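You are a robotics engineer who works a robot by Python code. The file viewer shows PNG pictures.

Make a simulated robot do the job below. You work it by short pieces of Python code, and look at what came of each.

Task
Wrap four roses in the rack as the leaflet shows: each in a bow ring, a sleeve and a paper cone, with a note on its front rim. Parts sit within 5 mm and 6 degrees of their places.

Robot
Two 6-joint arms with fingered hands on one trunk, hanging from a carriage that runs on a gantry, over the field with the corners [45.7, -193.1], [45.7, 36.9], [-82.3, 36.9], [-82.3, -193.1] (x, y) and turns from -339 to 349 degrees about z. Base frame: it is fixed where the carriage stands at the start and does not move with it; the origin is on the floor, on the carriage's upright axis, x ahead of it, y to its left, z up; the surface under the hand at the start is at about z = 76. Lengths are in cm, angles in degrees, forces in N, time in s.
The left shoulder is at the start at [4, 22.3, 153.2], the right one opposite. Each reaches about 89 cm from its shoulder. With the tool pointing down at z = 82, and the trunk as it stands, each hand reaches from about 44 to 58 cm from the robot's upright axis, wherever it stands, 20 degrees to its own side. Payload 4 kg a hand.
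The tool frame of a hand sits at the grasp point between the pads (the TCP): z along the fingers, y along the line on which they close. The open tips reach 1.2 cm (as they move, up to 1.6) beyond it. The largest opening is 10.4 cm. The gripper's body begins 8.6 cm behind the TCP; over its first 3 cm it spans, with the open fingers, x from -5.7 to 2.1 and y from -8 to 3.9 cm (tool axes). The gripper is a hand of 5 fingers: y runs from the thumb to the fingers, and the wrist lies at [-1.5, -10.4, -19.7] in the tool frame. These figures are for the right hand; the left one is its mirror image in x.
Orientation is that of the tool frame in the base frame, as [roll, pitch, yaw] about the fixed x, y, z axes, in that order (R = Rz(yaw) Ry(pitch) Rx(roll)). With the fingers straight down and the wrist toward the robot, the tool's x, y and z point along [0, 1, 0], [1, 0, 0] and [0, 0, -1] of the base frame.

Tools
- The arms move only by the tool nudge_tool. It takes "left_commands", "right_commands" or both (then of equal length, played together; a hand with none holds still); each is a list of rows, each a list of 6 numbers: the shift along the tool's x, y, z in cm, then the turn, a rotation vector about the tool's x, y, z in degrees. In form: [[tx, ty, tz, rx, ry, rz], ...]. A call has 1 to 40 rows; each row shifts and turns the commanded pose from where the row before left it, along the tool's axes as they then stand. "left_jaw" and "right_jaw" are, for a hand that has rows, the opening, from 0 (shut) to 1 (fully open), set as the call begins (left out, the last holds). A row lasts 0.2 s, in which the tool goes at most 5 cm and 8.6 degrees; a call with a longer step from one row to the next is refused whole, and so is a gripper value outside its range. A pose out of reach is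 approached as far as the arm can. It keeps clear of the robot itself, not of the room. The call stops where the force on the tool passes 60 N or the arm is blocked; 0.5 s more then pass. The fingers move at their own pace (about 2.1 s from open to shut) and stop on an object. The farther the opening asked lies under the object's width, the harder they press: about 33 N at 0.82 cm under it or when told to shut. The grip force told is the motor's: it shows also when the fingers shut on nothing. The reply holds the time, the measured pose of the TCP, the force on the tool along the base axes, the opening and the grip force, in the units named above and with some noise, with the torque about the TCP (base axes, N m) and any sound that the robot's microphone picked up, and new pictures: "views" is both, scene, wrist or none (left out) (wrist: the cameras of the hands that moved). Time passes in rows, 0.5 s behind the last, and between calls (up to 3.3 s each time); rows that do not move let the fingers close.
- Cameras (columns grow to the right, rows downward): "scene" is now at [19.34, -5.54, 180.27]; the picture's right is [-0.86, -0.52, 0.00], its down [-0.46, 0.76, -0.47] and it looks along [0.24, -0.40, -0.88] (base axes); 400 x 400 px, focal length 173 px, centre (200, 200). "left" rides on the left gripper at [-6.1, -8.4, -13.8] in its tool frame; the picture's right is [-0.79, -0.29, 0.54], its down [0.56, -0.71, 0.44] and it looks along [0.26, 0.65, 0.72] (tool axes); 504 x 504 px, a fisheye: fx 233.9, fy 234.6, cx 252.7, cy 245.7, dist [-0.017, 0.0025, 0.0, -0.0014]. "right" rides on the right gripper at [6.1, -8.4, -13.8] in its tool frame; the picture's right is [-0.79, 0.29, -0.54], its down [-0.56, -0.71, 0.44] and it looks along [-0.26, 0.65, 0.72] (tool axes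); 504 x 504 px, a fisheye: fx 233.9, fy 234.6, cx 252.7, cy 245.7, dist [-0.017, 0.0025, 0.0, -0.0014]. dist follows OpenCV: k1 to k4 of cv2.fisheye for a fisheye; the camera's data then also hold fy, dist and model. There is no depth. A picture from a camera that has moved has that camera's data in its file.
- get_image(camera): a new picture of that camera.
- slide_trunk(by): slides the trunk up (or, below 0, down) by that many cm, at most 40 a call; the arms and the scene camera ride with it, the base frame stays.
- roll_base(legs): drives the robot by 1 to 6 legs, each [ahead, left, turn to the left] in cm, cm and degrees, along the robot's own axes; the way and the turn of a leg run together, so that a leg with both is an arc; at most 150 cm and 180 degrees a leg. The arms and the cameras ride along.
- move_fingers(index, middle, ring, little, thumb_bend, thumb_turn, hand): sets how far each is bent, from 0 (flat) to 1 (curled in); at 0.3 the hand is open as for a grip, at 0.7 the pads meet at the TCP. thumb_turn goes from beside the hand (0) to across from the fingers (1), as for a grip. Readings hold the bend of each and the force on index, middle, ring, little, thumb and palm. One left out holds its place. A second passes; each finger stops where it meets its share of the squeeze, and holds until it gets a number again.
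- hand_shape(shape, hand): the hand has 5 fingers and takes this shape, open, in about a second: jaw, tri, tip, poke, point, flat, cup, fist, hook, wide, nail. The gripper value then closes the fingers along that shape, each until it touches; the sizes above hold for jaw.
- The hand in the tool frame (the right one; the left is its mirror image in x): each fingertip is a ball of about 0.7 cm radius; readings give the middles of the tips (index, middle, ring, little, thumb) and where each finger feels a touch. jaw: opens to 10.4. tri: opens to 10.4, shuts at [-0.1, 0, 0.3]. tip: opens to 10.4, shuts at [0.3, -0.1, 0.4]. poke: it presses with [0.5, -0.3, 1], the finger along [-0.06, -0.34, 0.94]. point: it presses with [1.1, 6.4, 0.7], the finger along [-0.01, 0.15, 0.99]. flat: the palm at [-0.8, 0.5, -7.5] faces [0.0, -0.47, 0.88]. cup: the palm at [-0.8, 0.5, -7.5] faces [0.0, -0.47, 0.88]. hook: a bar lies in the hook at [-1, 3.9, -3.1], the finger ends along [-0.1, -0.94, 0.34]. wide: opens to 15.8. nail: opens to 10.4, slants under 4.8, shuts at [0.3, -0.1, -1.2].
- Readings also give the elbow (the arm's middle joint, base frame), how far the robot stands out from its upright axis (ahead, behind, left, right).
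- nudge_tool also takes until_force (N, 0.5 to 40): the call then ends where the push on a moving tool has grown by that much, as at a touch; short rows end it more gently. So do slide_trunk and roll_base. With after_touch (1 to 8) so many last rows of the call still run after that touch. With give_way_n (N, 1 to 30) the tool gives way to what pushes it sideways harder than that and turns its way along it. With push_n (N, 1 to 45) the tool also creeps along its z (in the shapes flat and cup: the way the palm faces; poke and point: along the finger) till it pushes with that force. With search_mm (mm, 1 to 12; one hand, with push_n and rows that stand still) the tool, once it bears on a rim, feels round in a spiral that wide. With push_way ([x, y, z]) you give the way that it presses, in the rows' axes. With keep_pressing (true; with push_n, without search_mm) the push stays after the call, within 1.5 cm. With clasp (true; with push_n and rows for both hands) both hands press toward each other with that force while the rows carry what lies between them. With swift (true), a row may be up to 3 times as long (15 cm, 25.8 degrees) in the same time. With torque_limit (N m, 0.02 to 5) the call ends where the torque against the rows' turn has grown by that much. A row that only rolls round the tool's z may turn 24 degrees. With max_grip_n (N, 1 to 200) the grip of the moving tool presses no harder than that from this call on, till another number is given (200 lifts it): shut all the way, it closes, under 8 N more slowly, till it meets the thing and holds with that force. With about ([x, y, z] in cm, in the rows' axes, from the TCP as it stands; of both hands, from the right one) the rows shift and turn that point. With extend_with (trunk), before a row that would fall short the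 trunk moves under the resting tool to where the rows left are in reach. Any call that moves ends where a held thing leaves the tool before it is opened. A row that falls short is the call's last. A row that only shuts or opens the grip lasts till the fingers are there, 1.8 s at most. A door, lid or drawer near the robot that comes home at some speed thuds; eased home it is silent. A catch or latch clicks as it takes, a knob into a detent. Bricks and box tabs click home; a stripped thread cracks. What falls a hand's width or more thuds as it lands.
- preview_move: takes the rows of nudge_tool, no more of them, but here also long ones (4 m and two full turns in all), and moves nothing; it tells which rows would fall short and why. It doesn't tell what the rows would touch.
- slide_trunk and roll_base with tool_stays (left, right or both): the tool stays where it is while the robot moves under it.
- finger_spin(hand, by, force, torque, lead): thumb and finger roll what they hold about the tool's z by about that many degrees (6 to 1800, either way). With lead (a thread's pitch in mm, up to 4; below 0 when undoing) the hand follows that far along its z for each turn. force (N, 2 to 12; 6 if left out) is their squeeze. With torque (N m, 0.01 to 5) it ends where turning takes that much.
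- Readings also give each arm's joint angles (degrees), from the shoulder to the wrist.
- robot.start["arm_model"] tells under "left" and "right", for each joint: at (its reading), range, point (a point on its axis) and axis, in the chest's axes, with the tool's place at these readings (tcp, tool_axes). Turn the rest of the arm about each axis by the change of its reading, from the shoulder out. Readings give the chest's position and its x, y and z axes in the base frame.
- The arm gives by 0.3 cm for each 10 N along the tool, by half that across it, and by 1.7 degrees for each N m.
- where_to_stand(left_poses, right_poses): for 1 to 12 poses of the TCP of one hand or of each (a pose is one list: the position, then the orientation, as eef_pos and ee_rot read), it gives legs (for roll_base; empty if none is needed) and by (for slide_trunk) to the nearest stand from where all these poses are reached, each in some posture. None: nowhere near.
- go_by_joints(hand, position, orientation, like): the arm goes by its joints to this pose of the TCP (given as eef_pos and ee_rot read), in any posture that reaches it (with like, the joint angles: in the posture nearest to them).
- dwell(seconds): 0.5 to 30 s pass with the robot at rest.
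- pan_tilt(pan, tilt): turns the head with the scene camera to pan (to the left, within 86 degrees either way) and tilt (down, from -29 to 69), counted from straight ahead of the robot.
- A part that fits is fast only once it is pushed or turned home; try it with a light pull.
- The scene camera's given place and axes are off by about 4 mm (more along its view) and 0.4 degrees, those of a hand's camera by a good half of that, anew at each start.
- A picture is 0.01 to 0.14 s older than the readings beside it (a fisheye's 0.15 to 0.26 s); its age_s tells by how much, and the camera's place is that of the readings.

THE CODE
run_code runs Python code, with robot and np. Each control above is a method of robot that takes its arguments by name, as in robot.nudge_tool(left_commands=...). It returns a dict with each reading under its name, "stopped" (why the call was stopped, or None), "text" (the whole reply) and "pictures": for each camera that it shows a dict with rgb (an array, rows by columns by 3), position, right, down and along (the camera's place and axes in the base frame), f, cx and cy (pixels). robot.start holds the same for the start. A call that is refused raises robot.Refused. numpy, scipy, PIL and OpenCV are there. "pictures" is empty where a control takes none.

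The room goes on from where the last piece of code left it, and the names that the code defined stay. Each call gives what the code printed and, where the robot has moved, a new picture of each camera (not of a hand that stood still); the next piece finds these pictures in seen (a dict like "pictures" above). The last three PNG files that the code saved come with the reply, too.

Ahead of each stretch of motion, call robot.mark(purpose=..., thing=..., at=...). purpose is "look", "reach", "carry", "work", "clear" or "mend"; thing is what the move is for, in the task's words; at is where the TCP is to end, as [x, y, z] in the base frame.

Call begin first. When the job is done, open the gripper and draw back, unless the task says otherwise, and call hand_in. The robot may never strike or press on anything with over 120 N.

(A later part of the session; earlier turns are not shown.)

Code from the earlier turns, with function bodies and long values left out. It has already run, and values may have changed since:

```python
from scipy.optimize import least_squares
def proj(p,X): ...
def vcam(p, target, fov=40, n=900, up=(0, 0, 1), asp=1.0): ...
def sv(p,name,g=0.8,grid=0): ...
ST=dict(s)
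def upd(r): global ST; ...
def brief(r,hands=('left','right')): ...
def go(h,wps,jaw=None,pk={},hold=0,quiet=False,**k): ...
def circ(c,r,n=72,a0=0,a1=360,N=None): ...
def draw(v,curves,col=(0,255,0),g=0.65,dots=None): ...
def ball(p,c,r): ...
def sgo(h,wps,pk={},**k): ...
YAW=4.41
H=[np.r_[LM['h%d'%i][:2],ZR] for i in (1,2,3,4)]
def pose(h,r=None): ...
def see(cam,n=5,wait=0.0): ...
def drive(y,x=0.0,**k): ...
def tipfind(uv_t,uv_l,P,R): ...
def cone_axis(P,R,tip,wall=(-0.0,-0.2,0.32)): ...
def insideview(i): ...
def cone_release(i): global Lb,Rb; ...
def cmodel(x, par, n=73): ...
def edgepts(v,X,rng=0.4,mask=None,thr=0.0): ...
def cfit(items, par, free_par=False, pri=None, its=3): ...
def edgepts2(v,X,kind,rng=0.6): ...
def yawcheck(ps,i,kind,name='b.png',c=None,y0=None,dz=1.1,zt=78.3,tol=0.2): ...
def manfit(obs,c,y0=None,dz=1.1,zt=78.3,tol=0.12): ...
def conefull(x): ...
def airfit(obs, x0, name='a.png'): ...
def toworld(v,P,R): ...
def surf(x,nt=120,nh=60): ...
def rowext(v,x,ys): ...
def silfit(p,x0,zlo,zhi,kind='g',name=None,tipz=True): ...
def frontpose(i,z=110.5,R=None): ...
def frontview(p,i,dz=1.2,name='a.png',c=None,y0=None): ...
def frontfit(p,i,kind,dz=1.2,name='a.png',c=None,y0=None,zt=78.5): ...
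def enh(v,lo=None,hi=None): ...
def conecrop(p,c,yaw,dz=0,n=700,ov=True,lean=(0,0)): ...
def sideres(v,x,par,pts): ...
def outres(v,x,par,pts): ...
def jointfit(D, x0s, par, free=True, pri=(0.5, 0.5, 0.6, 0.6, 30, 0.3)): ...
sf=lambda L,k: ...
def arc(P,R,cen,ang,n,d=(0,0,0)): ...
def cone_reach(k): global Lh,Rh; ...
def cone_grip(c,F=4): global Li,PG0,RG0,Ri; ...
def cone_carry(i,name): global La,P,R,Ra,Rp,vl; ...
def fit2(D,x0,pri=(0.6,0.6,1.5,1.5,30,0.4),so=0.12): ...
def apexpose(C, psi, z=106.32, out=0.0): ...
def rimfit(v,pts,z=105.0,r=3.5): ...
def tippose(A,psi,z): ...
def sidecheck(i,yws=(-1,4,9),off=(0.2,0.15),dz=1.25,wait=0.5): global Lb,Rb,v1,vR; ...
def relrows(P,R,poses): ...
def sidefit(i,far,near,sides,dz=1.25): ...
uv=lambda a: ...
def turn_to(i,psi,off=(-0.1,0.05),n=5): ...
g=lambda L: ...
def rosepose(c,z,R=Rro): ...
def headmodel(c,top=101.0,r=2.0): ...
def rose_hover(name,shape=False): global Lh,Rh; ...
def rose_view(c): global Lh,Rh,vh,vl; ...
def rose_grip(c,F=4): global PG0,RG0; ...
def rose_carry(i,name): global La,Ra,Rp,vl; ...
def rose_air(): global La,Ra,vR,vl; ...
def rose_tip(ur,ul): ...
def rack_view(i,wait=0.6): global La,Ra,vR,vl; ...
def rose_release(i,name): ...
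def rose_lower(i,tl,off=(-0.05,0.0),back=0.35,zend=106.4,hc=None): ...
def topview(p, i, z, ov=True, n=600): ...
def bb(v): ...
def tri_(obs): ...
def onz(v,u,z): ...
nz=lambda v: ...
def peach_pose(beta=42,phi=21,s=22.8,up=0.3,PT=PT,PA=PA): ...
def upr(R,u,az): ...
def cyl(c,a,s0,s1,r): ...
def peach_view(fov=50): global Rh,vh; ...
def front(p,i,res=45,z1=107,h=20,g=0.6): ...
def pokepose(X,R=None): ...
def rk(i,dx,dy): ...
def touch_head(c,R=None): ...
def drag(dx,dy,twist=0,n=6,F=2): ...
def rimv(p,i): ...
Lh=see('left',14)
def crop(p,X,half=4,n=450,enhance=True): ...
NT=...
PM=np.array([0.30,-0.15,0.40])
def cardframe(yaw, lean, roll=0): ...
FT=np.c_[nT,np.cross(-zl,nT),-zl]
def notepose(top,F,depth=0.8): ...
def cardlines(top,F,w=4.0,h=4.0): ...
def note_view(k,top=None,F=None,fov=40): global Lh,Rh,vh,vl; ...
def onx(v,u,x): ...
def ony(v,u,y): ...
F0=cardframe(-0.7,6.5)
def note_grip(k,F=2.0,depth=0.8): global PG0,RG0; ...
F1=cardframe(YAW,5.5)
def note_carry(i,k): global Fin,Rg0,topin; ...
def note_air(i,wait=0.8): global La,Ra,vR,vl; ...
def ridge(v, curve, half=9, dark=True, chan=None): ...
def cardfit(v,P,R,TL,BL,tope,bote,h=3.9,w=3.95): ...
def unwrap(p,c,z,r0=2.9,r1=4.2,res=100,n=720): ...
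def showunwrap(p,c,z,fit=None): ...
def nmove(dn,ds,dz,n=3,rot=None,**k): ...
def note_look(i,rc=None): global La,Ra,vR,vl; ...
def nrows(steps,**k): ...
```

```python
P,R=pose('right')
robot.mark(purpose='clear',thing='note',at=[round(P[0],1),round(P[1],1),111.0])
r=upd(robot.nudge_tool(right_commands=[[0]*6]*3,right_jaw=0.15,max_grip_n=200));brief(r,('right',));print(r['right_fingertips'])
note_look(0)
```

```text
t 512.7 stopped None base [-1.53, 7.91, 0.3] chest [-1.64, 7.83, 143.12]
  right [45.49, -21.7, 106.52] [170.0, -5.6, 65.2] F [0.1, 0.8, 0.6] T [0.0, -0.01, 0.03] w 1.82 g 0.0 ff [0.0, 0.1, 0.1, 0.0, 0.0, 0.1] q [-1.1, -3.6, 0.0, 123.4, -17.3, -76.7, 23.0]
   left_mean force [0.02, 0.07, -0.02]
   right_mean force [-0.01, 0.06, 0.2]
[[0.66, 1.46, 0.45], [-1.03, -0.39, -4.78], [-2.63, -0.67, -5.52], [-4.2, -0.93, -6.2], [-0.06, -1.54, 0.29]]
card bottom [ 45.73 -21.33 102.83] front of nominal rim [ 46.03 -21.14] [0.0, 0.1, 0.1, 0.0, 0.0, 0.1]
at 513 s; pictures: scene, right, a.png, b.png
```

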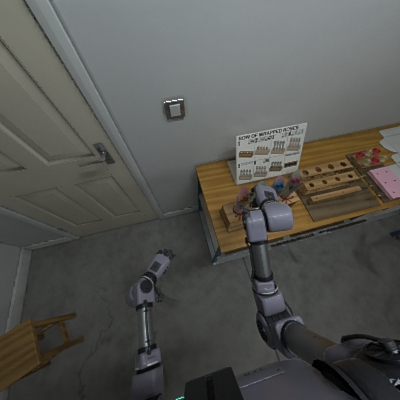

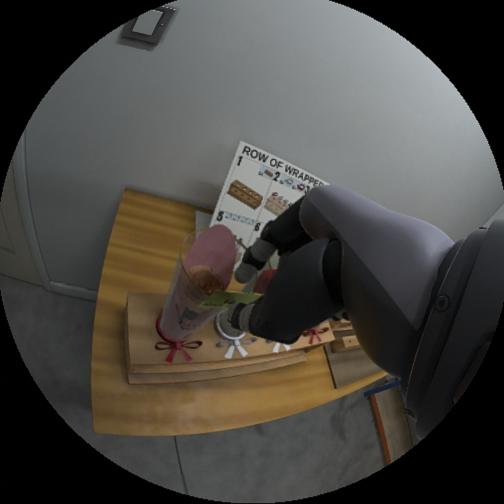

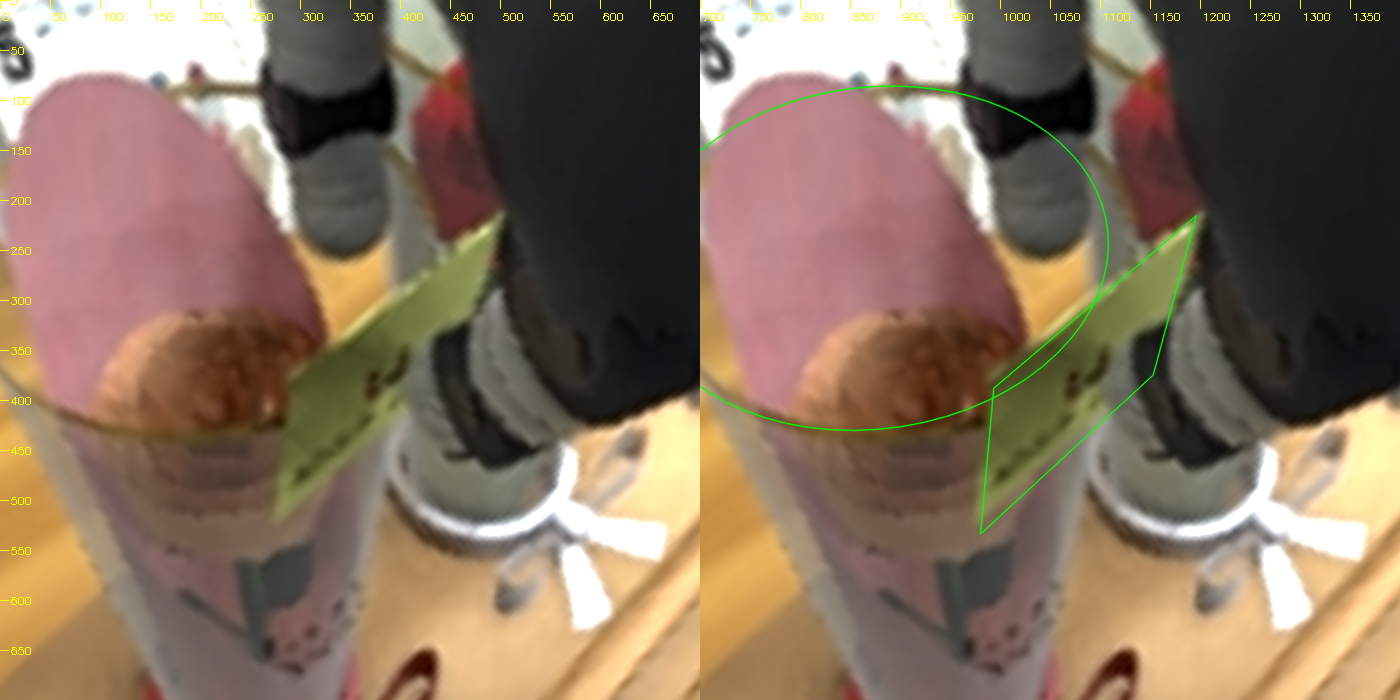

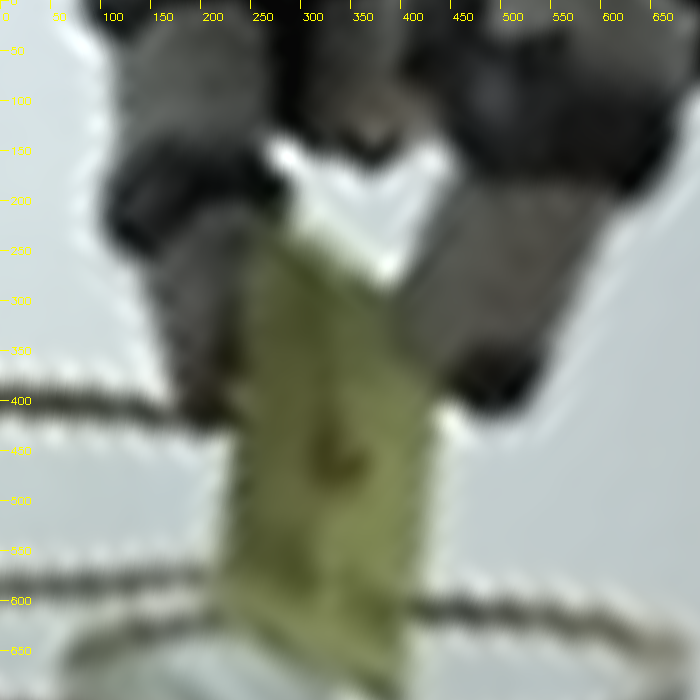

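```python
P,R=pose('right')
r=go('right',[(P+[-0.25,0,4.5],R)],pk=dict(v=1.2))
Ra=see('right',20,0.8);La=see('left',24)
X=np.r_[H[0][:2],103]
vR=vcam(Ra,X+[-1,0,0],34,800)
sv(np.hstack([draw(enh(vR),[],g=1),draw(enh(vR),[circ(np.r_[H[0][:2],104.9],3.55),ball(vR,np.r_[H[0][:2],100.4],2.05)],g=1)]),'a.png',1,50)
vl=vcam(La,np.r_[H[0][:2],101],22,800)
sv(draw(enh(vl),[],g=1),'b.png',1,50)
```

```text
t 514.4 stopped None base [-1.53, 7.91, 0.3] chest [-1.65, 7.83, 143.12]
  right [45.3, -21.72, 111.03] [170.0, -5.6, 65.2] F [0.1, 0.0, -1.0] T [0.01, -0.05, -0.01] w 1.82 g 0.1 ff [0.0, 0.1, 0.0, 0.1, 0.2, 0.1] q [3.3, -3.9, 0.0, 128.6, -17.3, -85.8, 20.2]
  off [-0.   -0.04  0.01] [-0.04 -0.02 -0.  ]
at 514 s; pictures: scene, right, a.png, b.png
```

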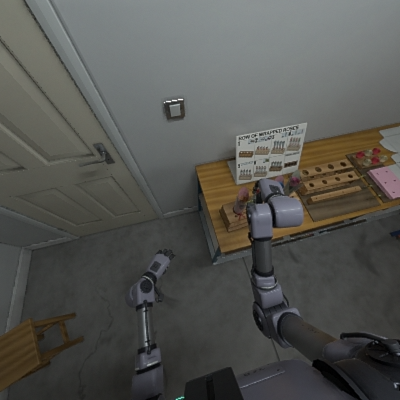

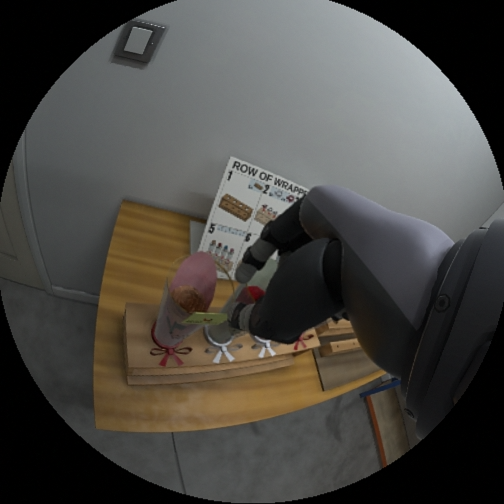

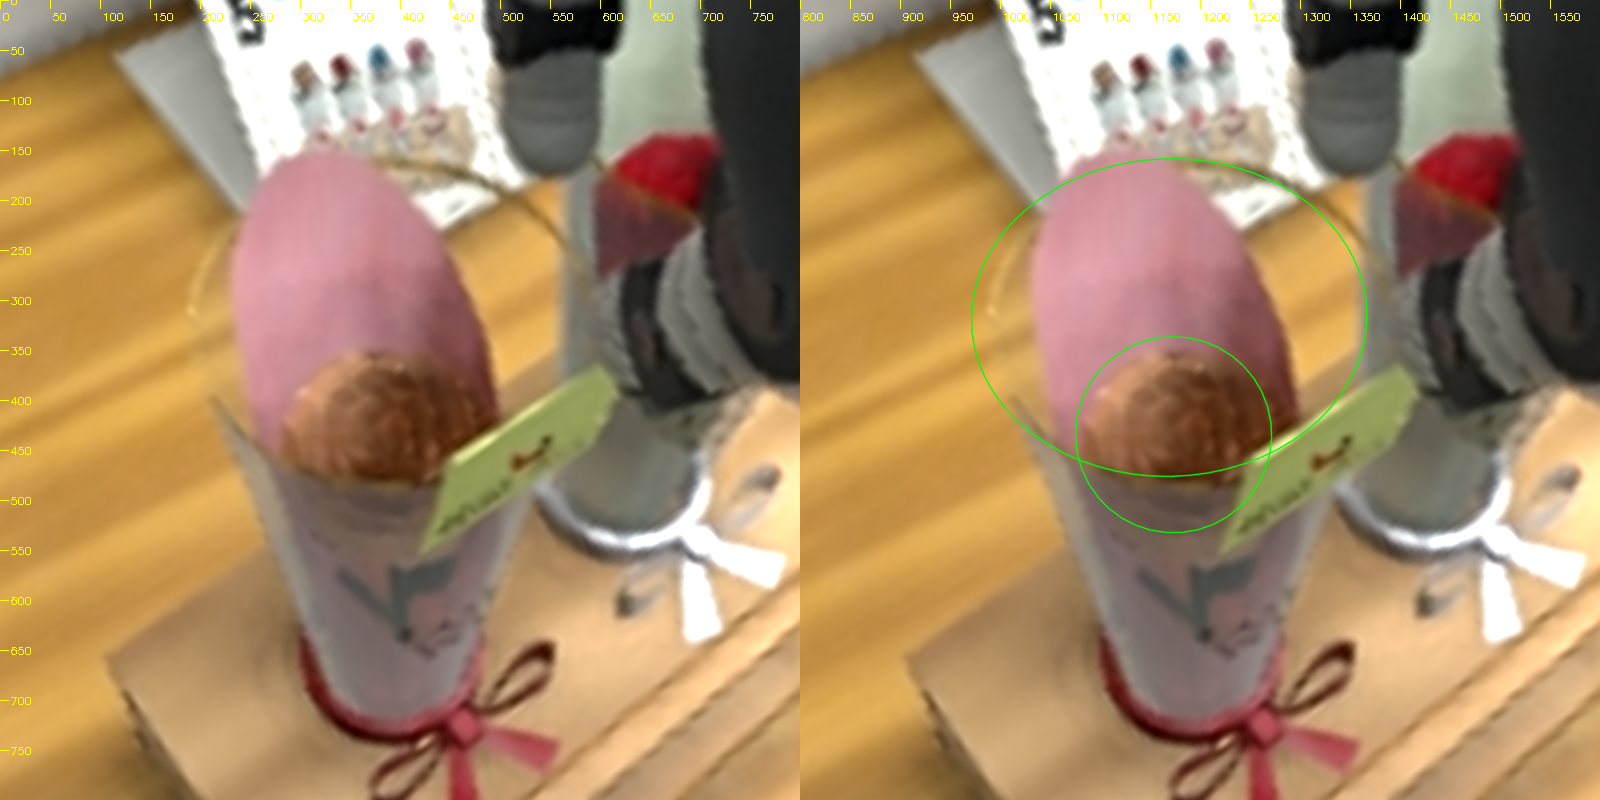

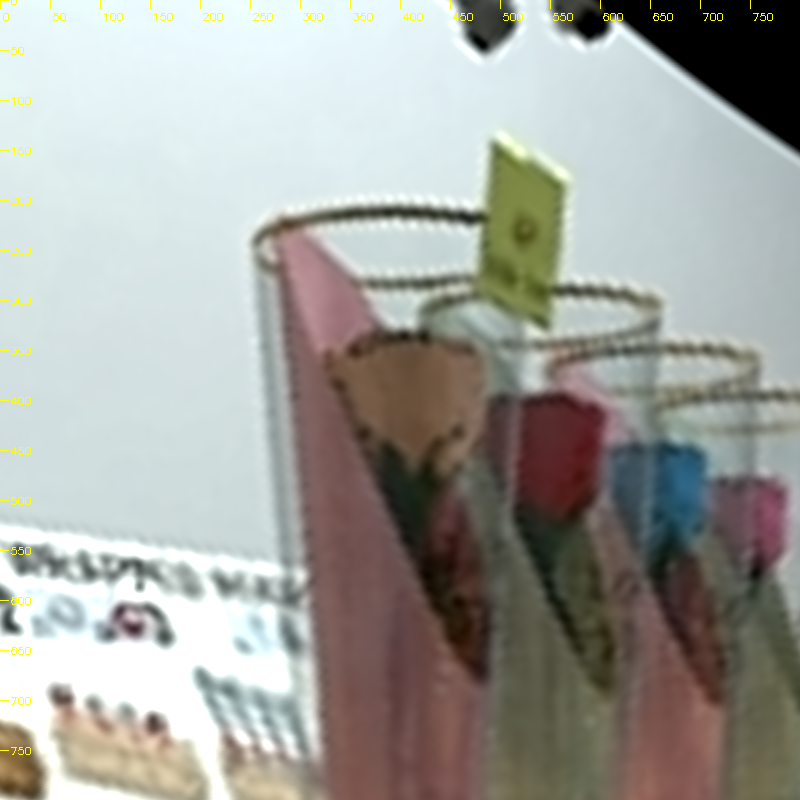

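```python
ims=[]
for j in range(3):
    Ra=see('right',12,1.0);vR=vcam(Ra,np.r_[H[0][:2],102]+[-1,0,0],22,520);ims.append(draw(enh(vR),[],g=1))
    print(robot.get_image(camera='right').get('clock'))
sv(np.hstack(ims),'a.png',1,50)
La=see('left',30)
X=np.r_[rk(0,-3.7,0),104.8]
vR=vcam(Ra,X,18,700);vl=vcam(La,X,9,700)
sv(np.hstack([draw(enh(vR),[],g=1),draw(enh(vl),[],g=1)]),'b.png',1,50)
```

```text
None
None
None
at 514 s; pictures: a.png, b.png
```

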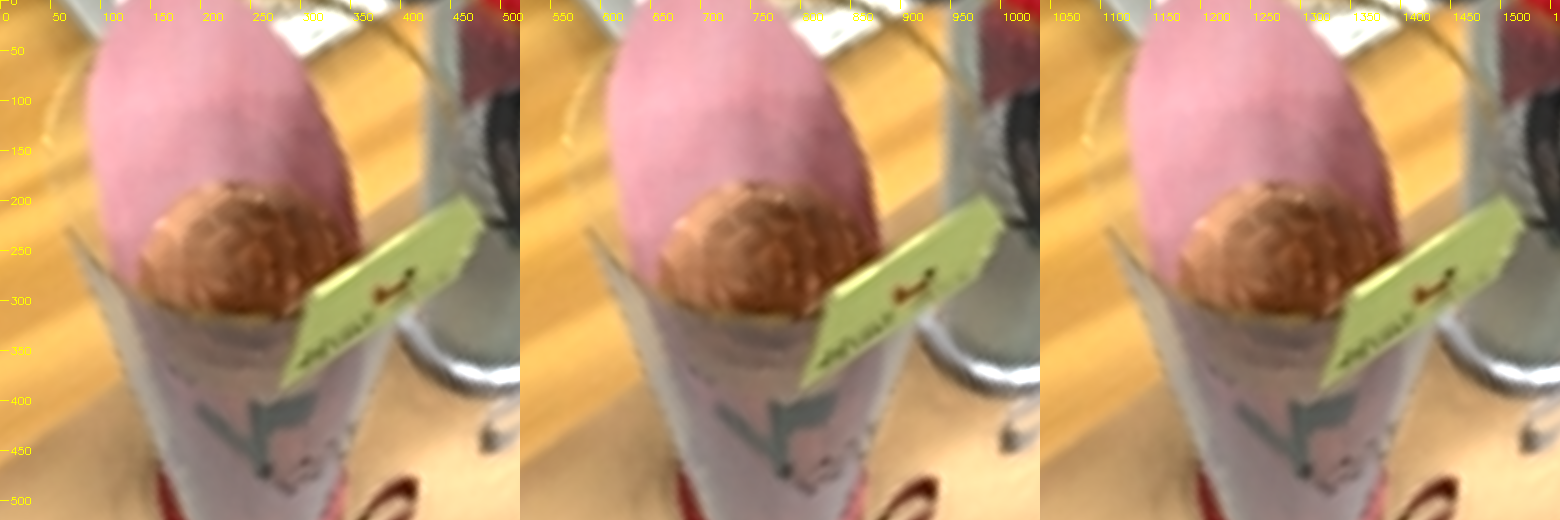

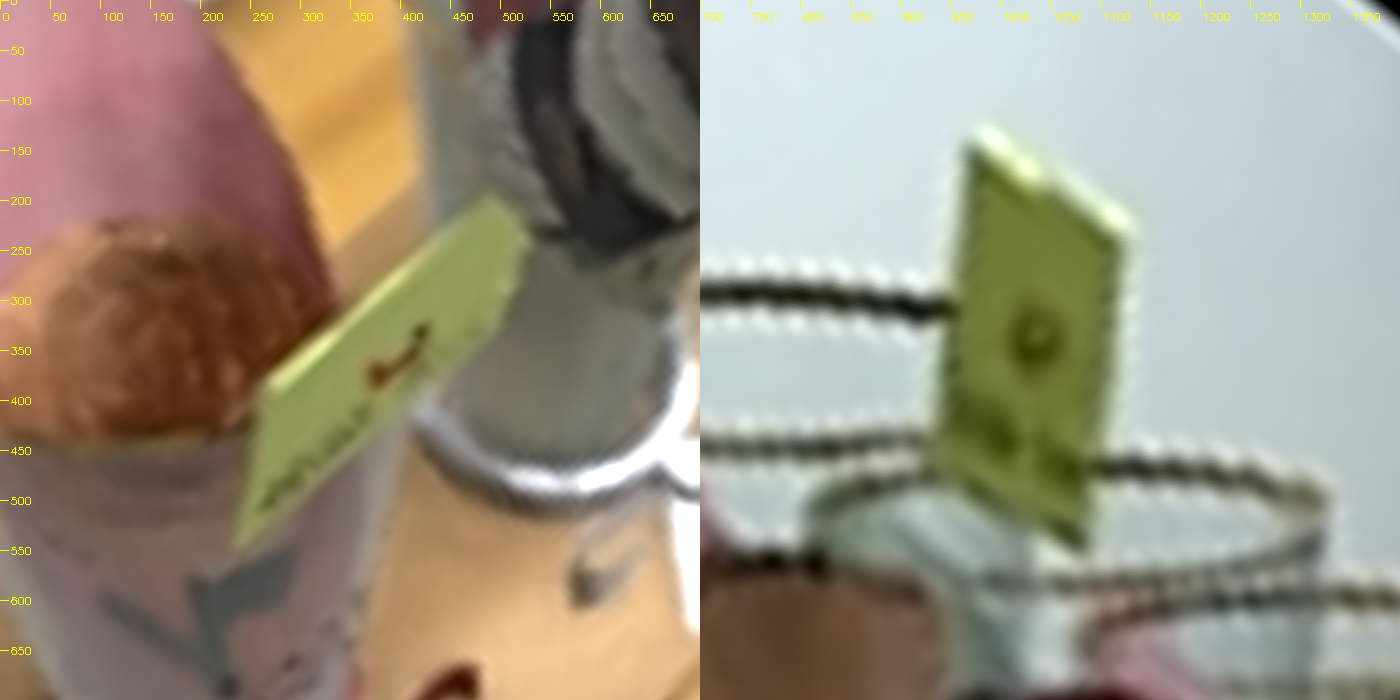

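```python
def hungfit(views,i,w=3.95,h=3.9):
    t0=np.r_[rk(i,-3.95,0),106.8]
    def un(z): return t0+z[:3],cardframe(*z[3:6])
    def f(z):
        t,F=un(z);o=[]
        for j,(v,pts,sig,free) in enumerate(views):
            c=proj(v,cardlines(t,F,w,h)[0]);e=np.array([c[k]-q for k,q in pts.items()],float)
            if free:e-=e.mean(0)*0.9
            o+=list(e.ravel()/sig)
        return np.array(o)
    o=least_squares(f,np.r_[0,0,0,4.4,5,0]);t,F=un(o.x)
    sd=np.sqrt(np.diag(np.linalg.inv(o.jac.T@o.jac)))
    print('top',t,'mid',t-1.9*F[:,2],'yaw lean roll',o.x[3:],'sd',sd,'res',o.fun.round(1));return t,F
t,F=hungfit([(vR,{0:(264,385),1:(497,196),3:(230,553)},3,False),(vl,{0:(268,140),1:(432,235),2:(383,553),3:(230,465)},5,True)],0)
sv(np.hstack([draw(enh(vR),cardlines(t,F,3.95,3.9),g=1,col=(255,0,0)),draw(enh(vl),cardlines(t,F,3.95,3.9),g=1,col=(255,0,0))]),'b.png',1,50)
print(rk(0,-3.55,0))
```

```text
top [ 46.53 -22.29 104.1 ] mid [ 46.69 -22.1  102.22] yaw lean roll [3.   5.14 5.57] sd [0.07 0.07 0.15 0.53 0.6  0.54] res [-2.6  1.7  4.5 -3.9 -1.9  1.7  1.6  3.8 -1.9  5.9  0.1  5.   0.2  5.2]
[ 46.03 -21.14]
at 514 s; pictures: b.png
```

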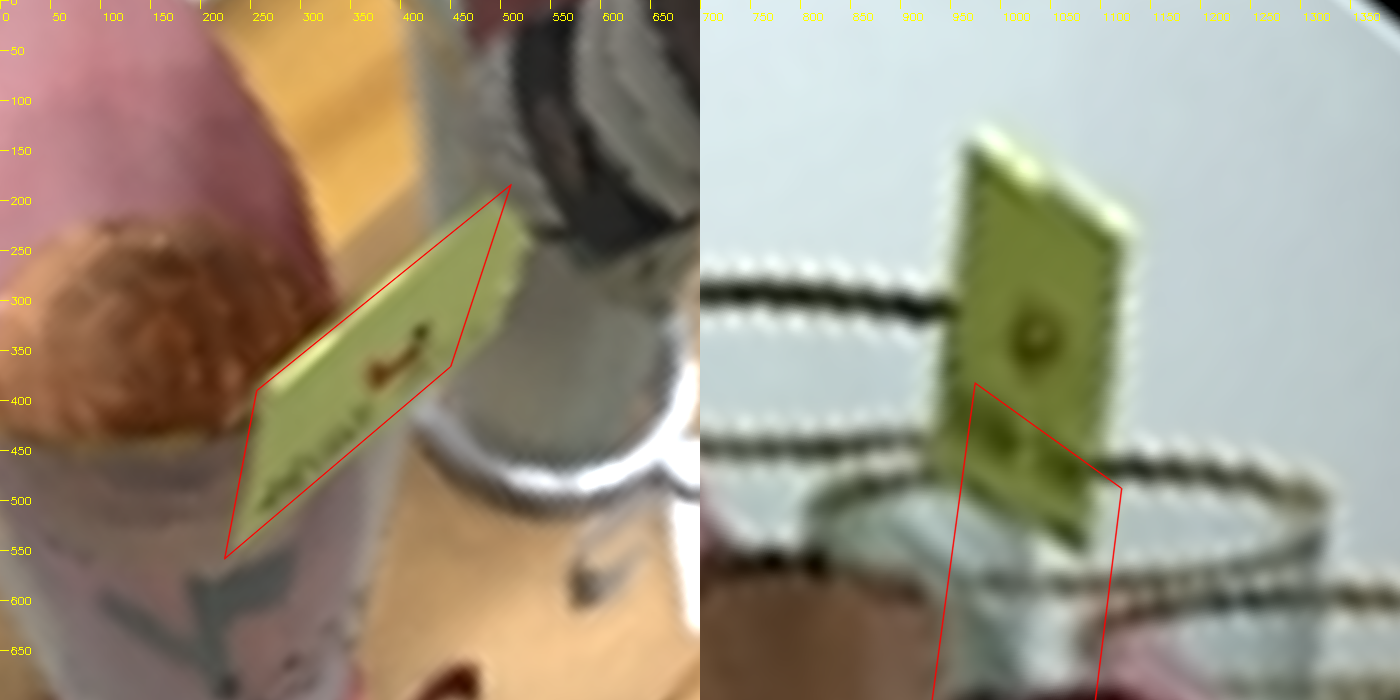

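```python
def hungfit(views,i,w=3.95,h=3.9):
    t0=np.r_[rk(i,-3.95,0),106.8]
    def un(z): return t0+z[:3],cardframe(*z[3:6])
    def f(z):
        t,F=un(z);o=[z[2]/0.1]
        for j,(v,pts,eds,sig,free) in enumerate(views):
            c=proj(v,cardlines(t,F,w,h)[0]);e=np.array([c[k]-q for k,q in pts.items()],float)
            m=e.mean(0)*0.9 if free else 0
            o+=list((e-m).ravel()/sig);c=c-m
            for k,L in eds.items():
                a,b=c[k],c[k+1];n_=np.array([b[1]-a[1],a[0]-b[0]]);n_/=np.linalg.norm(n_);o+=[(np.array(q)-a)@n_/sig for q in L]
        return np.array(o)
    o=least_squares(f,np.r_[0,0,0,4.4,5,0]);t,F=un(o.x)
    sd=np.sqrt(np.diag(np.linalg.inv(o.jac.T@o.jac)))
    print('top',t,'mid',t-1.9*F[:,2],'yaw lean roll',o.x[3:],'sd',sd,'res',o.fun.round(1));return t,F
t,F=hungfit([(vR,{0:(264,385),3:(230,553)},{0:[(380,288),(490,197)],2:[(350,452),(470,352)]},3,False),(vl,{0:(268,140),1:(432,235),2:(383,553),3:(230,465)},{},5,True)],0)
sv(np.hstack([draw(enh(vR),cardlines(t,F,3.95,3.9)+[circ(np.r_[49.4,-21.04,104.9],3.55)],g=1,col=(255,0,0)),draw(enh(vl),cardlines(t,F,3.95,3.9),g=1,col=(255,0,0))]),'b.png',1,50)
print(rk(0,-3.55,0))
```

```text
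top [ 45.31 -21.46 106.78] mid [ 45.54 -21.37 104.9 ] yaw lean roll [1.83 7.07 2.5 ] sd [0.05 0.04 0.09 0.48 0.36 0.48] res [-0.2 -0.7 -0.3  0.3 -0.1  0.1  0.6 -0.   0.4  2.2 -1.4 -0.1  0.5  1.6  0.1  0.6  0.7]
[ 46.03 -21.14]
at 514 s; pictures: b.png
```

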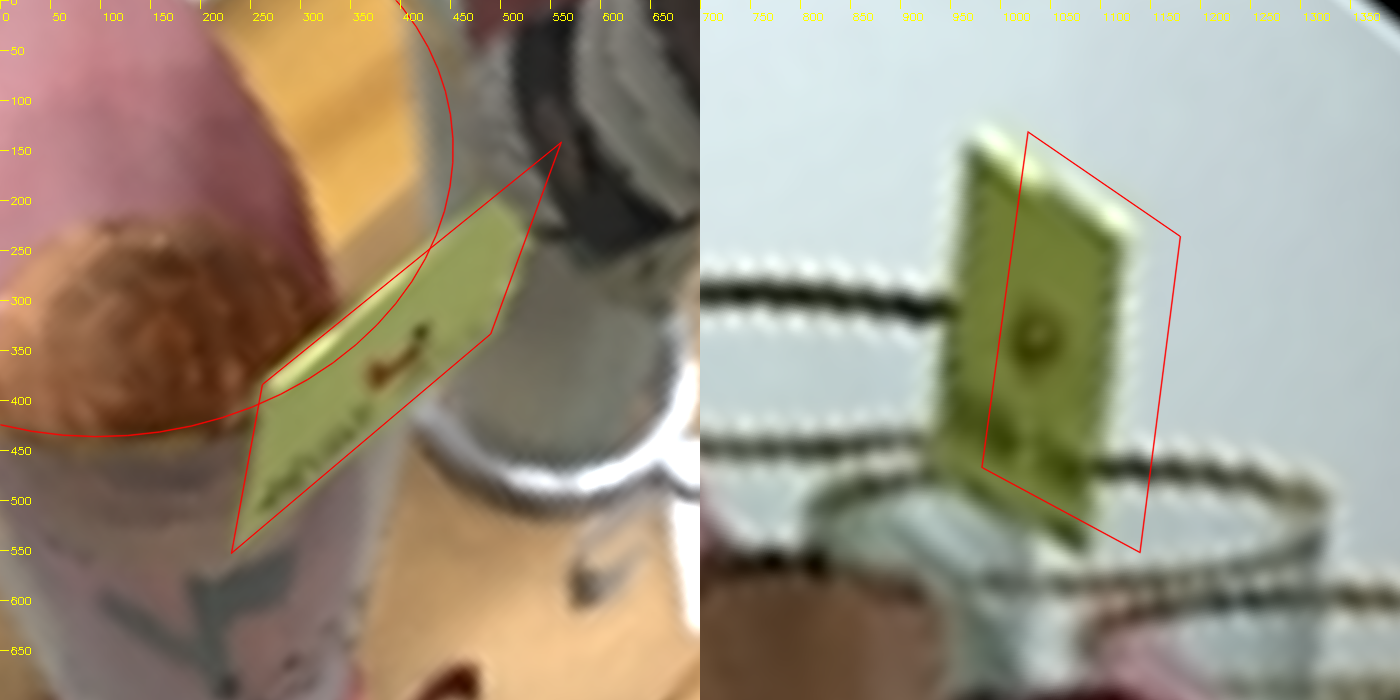

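```python
Pn,Rn_=notepose(NT[3],F0)
robot.mark(purpose='reach',thing='note',at=[round(float(a),1) for a in Pn])
drive(-30,x=-1.5)
La=see('left',30,0.8);print(La['position'])
X=np.r_[rk(0,-3.7,0),104.8]
vl=vcam(La,X,22,900)
sv(draw(enh(vl),[],g=1),'a.png',1,50)
sv(np.hstack([front(La,i) for i in range(4)]),'b.png',1,0)
```

```text
drive [-1.74, -29.7, 0.4] None 517.0
[ 21.68 -15.96  91.27]
0 azimuth -10.0
1 azimuth -25.9
2 azimuth -37.9
3 azimuth -46.7
at 517 s; pictures: scene, right, left, a.png, b.png
```

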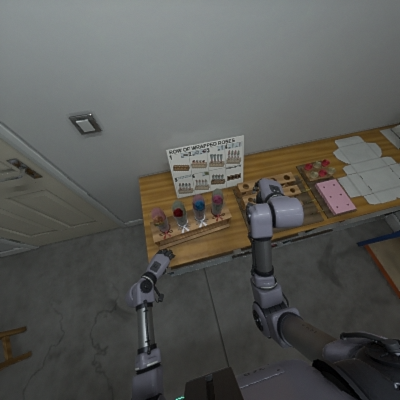

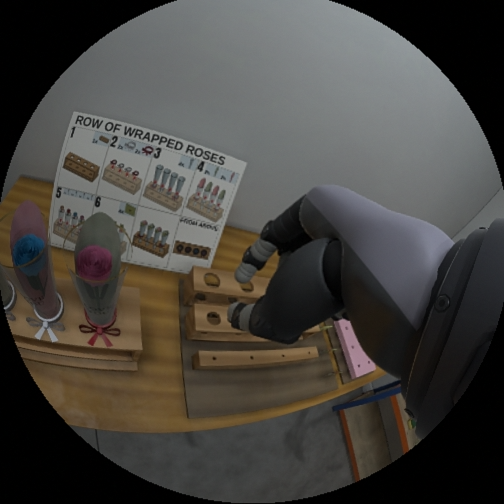

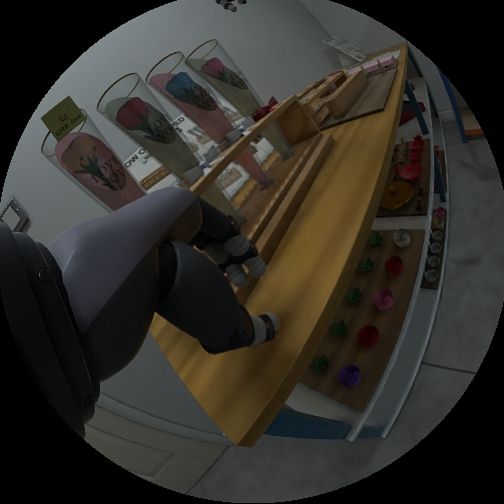

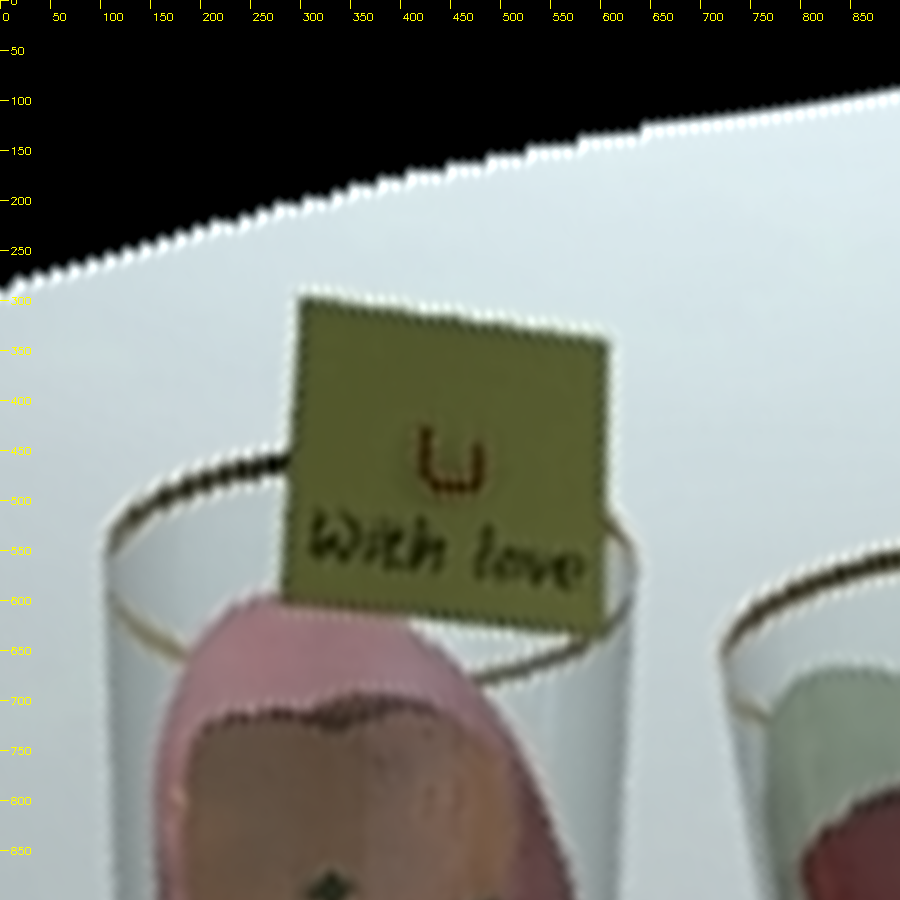

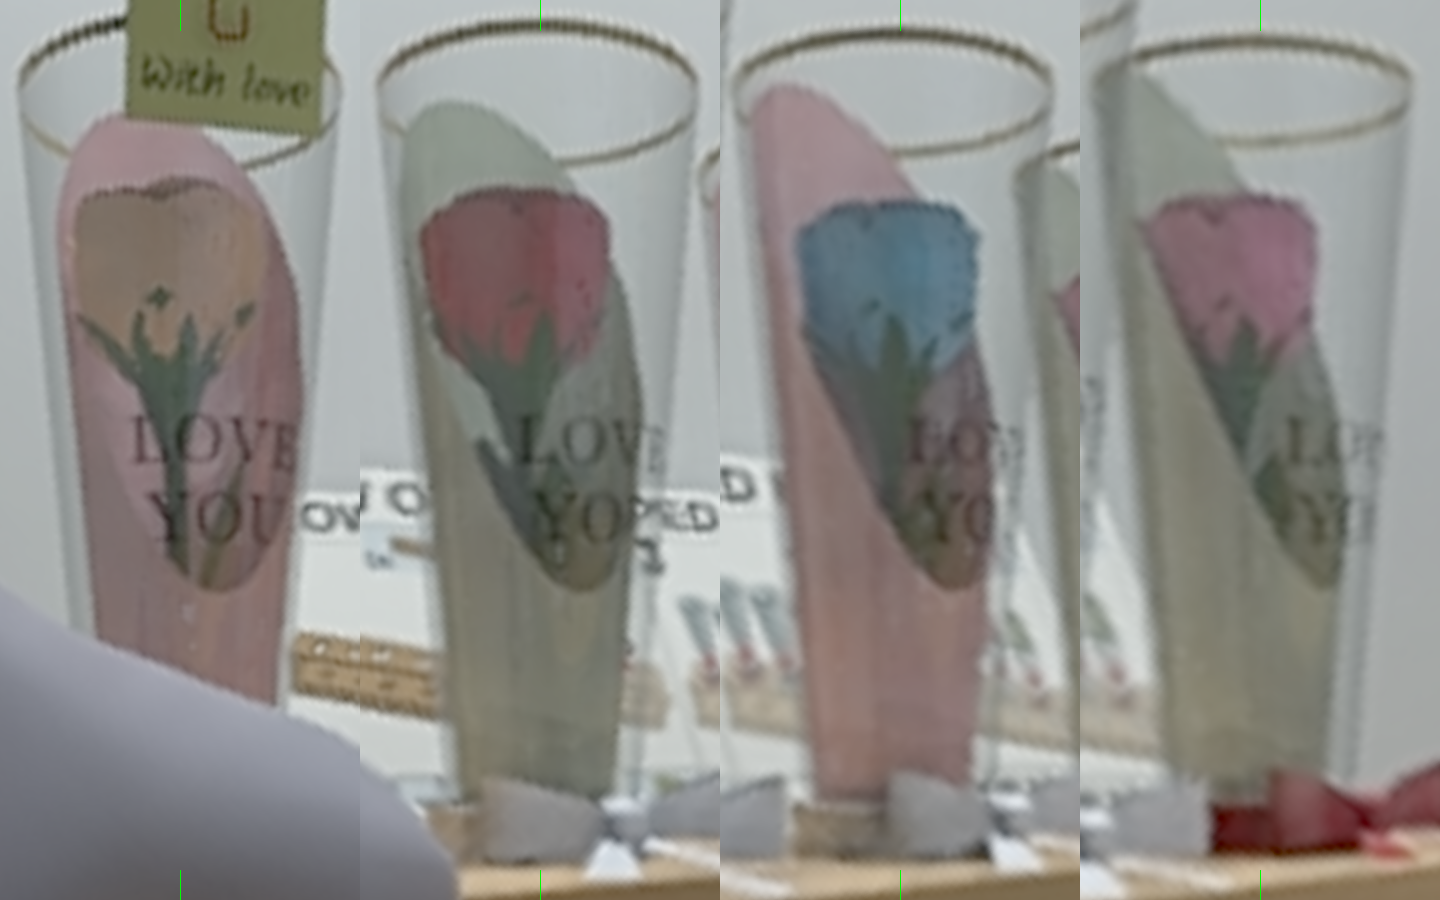

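```python
c,sd=rimfit(vl,[(105,560),(130,515),(200,478),(285,462),(610,520),(635,565),(620,612),(570,652),(490,680),(150,640),(112,600)],z=104.75);print(c,sd)
def f(z):
    t,F=z[:3],cardframe(*z[3:]);cc=proj(vl,cardlines(t,F,3.95,3.9)[0])[:4]
    return np.r_[(cc-np.array([(299,295),(610,340),(600,637),(281,600)])).ravel()/2.5,(z[2]-106.65)/0.1]
o=least_squares(f,np.r_[45.3,-21,106.7,4,5,0]);print(o.x,o.fun.round(1),np.sqrt(np.diag(np.linalg.inv(o.jac.T@o.jac))))
t,F=o.x[:3],cardframe(*o.x[3:]);m=t-1.9*F[:,2];d=m[:2]-c[:2];print('mid rel rim',d@uv(YAW),d@uv(YAW+90))
sv(draw(enh(vl),cardlines(t,F,3.95,3.9)+[circ(np.r_[c[:2],104.75],c[2])],g=1,col=(255,0,0)),'a.png',1,50)
```

```text
[ 49.75 -20.86   3.64] 0.04662447484699904
[ 45.71 -21.2  106.6    2.31   9.09   0.38] [ 1.2  0.3 -0.8 -0.3  0.3 -0.2 -0.6  0.1 -0.5] [0.12 0.04 0.07 1.45 1.39 0.6 ]
mid rel rim -3.757386253205378 -0.03076421649154783
at 517 s; pictures: a.png
```

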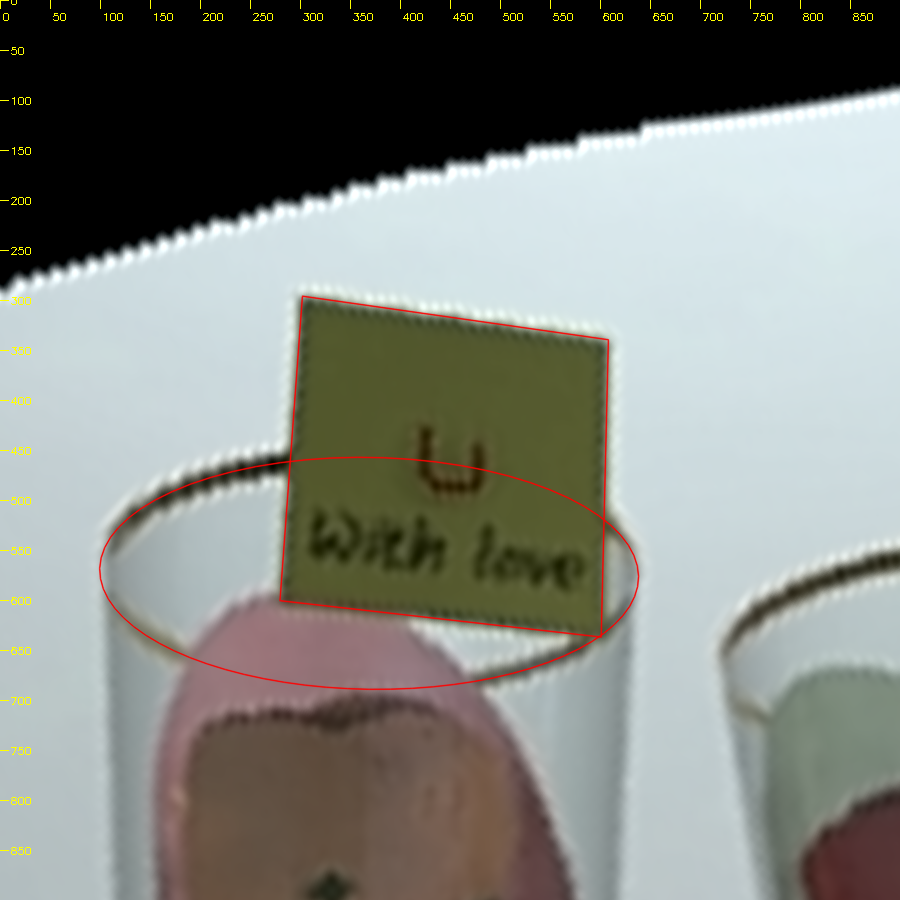

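```python
drive(-74,x=-1.5)
Pn,Rn_=notepose(NT[3],F0)
r=sgo('right',[(Pn+[-0.5,0,9],Rn_,4.0),(Pn+[0,0,3],Rn_)],jaw=0.15,pk=dict(v=3),max_grip_n=200)
note_view(3)
v=vcam(Lh,[56,-104.3,80.5],14,900);sv(draw(enh(v),[],g=1),'b.png',1,50)
```

```text
drive [-1.11, -74.19, 0.4] None 520.0
right 11 rows; err 0.0 qmin [  0.  -4.   0.  71. -33. -83.  21.] qmax [  6.  -1.   0. 127. -17. -36.  52.] maxstep 7.2 end [  6.  -1.   0.  71. -33. -36.  52.]
t 522.5 stopped None base [-1.11, -74.24, 0.4] chest [-1.25, -74.33, 143.15]
  right [53.48, -104.58, 85.4] [169.4, -5.8, 60.4] F [0.0, -0.2, 0.2] T [-0.03, 0.01, 0.03] w 1.82 g 0.0 ff [0.1, 0.0, 0.0, 0.0, 0.1, 0.0] q [6.0, -1.2, 0.0, 70.9, -33.2, -36.3, 52.1]
  off [ 0.02 -0.02  0.01] [-0.07  0.18  0.07]
[  53.48 -104.65   85.35] [[  55.14 -104.82   85.24]
 [  52.21 -103.93   84.78]]
at 523 s; pictures: scene, right, left, a.png, b.png
```

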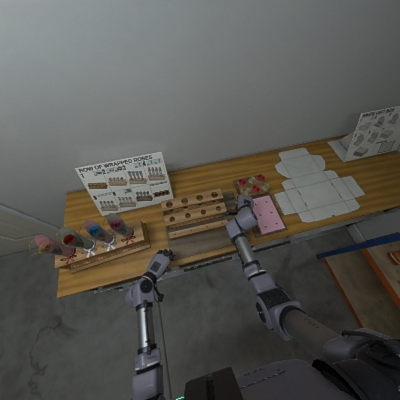

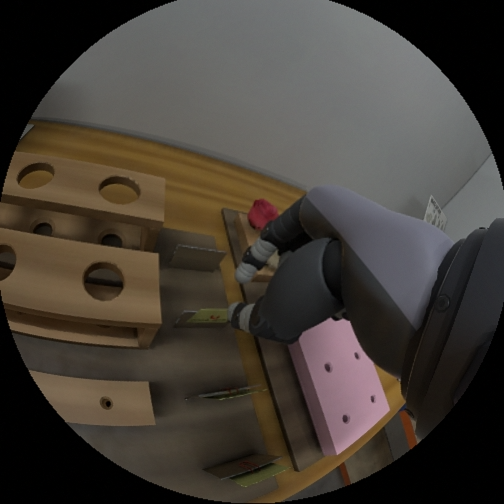

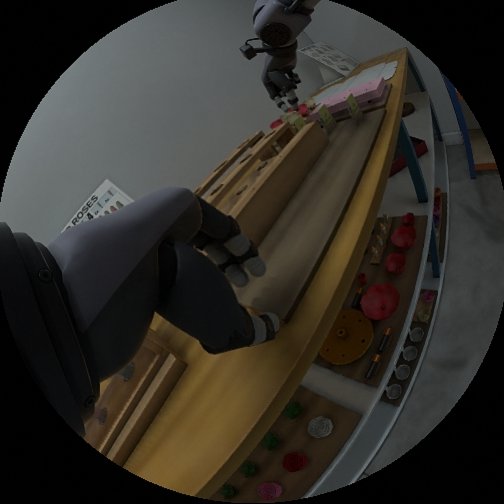

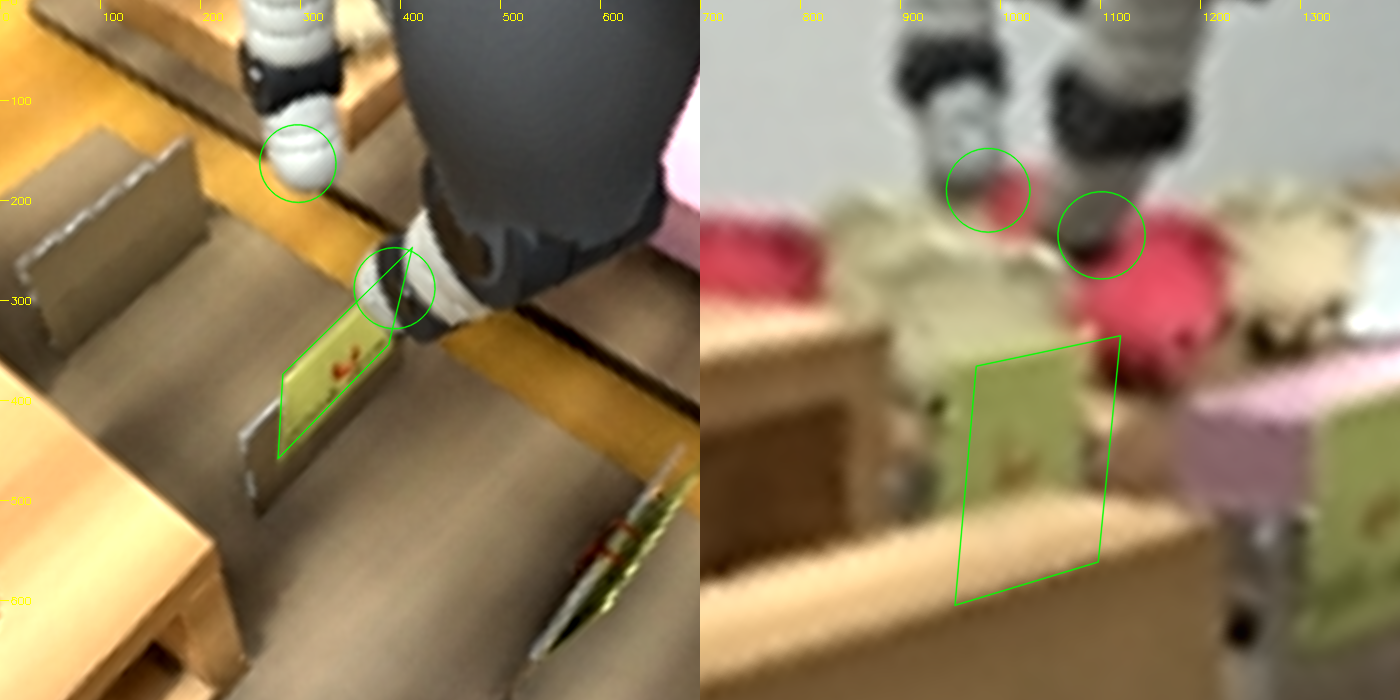

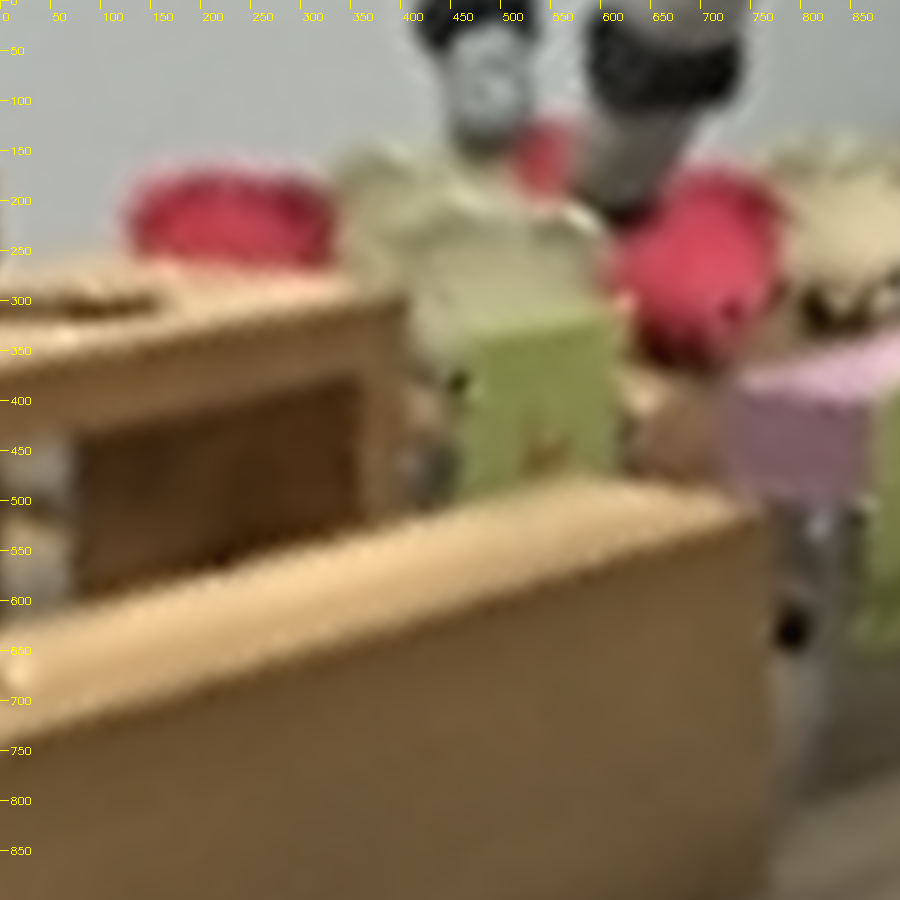

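```python
note_grip(3)
note_view(3)
```

```text
t 524.8 stopped None base [-1.11, -74.24, 0.4] chest [-1.26, -74.33, 143.15]
  right [53.37, -104.74, 82.32] [169.4, -5.8, 60.4] F [-0.7, 0.5, -0.3] T [0.0, 0.03, -0.02] w 1.82 g 0.0 ff [0.1, 0.1, 0.0, 0.0, 0.0, 0.0] q [7.3, -0.7, 0.0, 62.4, -39.0, -30.4, 59.5]
  off [-0.14 -0.08 -0.12] [-0.07  0.15  0.05]
t 526.3 stopped None base [-1.11, -74.24, 0.4] chest [-1.25, -74.33, 143.15]
  right [53.39, -104.72, 82.31] [169.4, -5.8, 60.4] F [0.5, -0.1, 0.5] T [-0.01, 0.03, 0.01] w 0.02 g 2.0 ff [1.8, 0.0, 0.0, 0.0, 1.5, 0.1] q [7.3, -0.7, 0.0, 62.4, -39.1, -30.3, 59.6]
   left_mean force [0.12, 0.07, 0.12]
   right_mean force [0.16, 0.19, 0.04]
   right_touch [[0.3, 0.1, 0.28], None, None, None, [0.36, -0.11, 0.46]]
[[0.65, 0.54, 0.41], [-0.95, -0.38, -4.95], [-2.57, -0.73, -5.78], [-4.2, -0.9, -6.45], [0.0, -0.72, 0.32]]
[  53.34 -104.69   82.22] [[  54.2  -104.4    81.98]
 [  52.8  -104.33   81.77]]
at 526 s; pictures: scene, right, a.png
```

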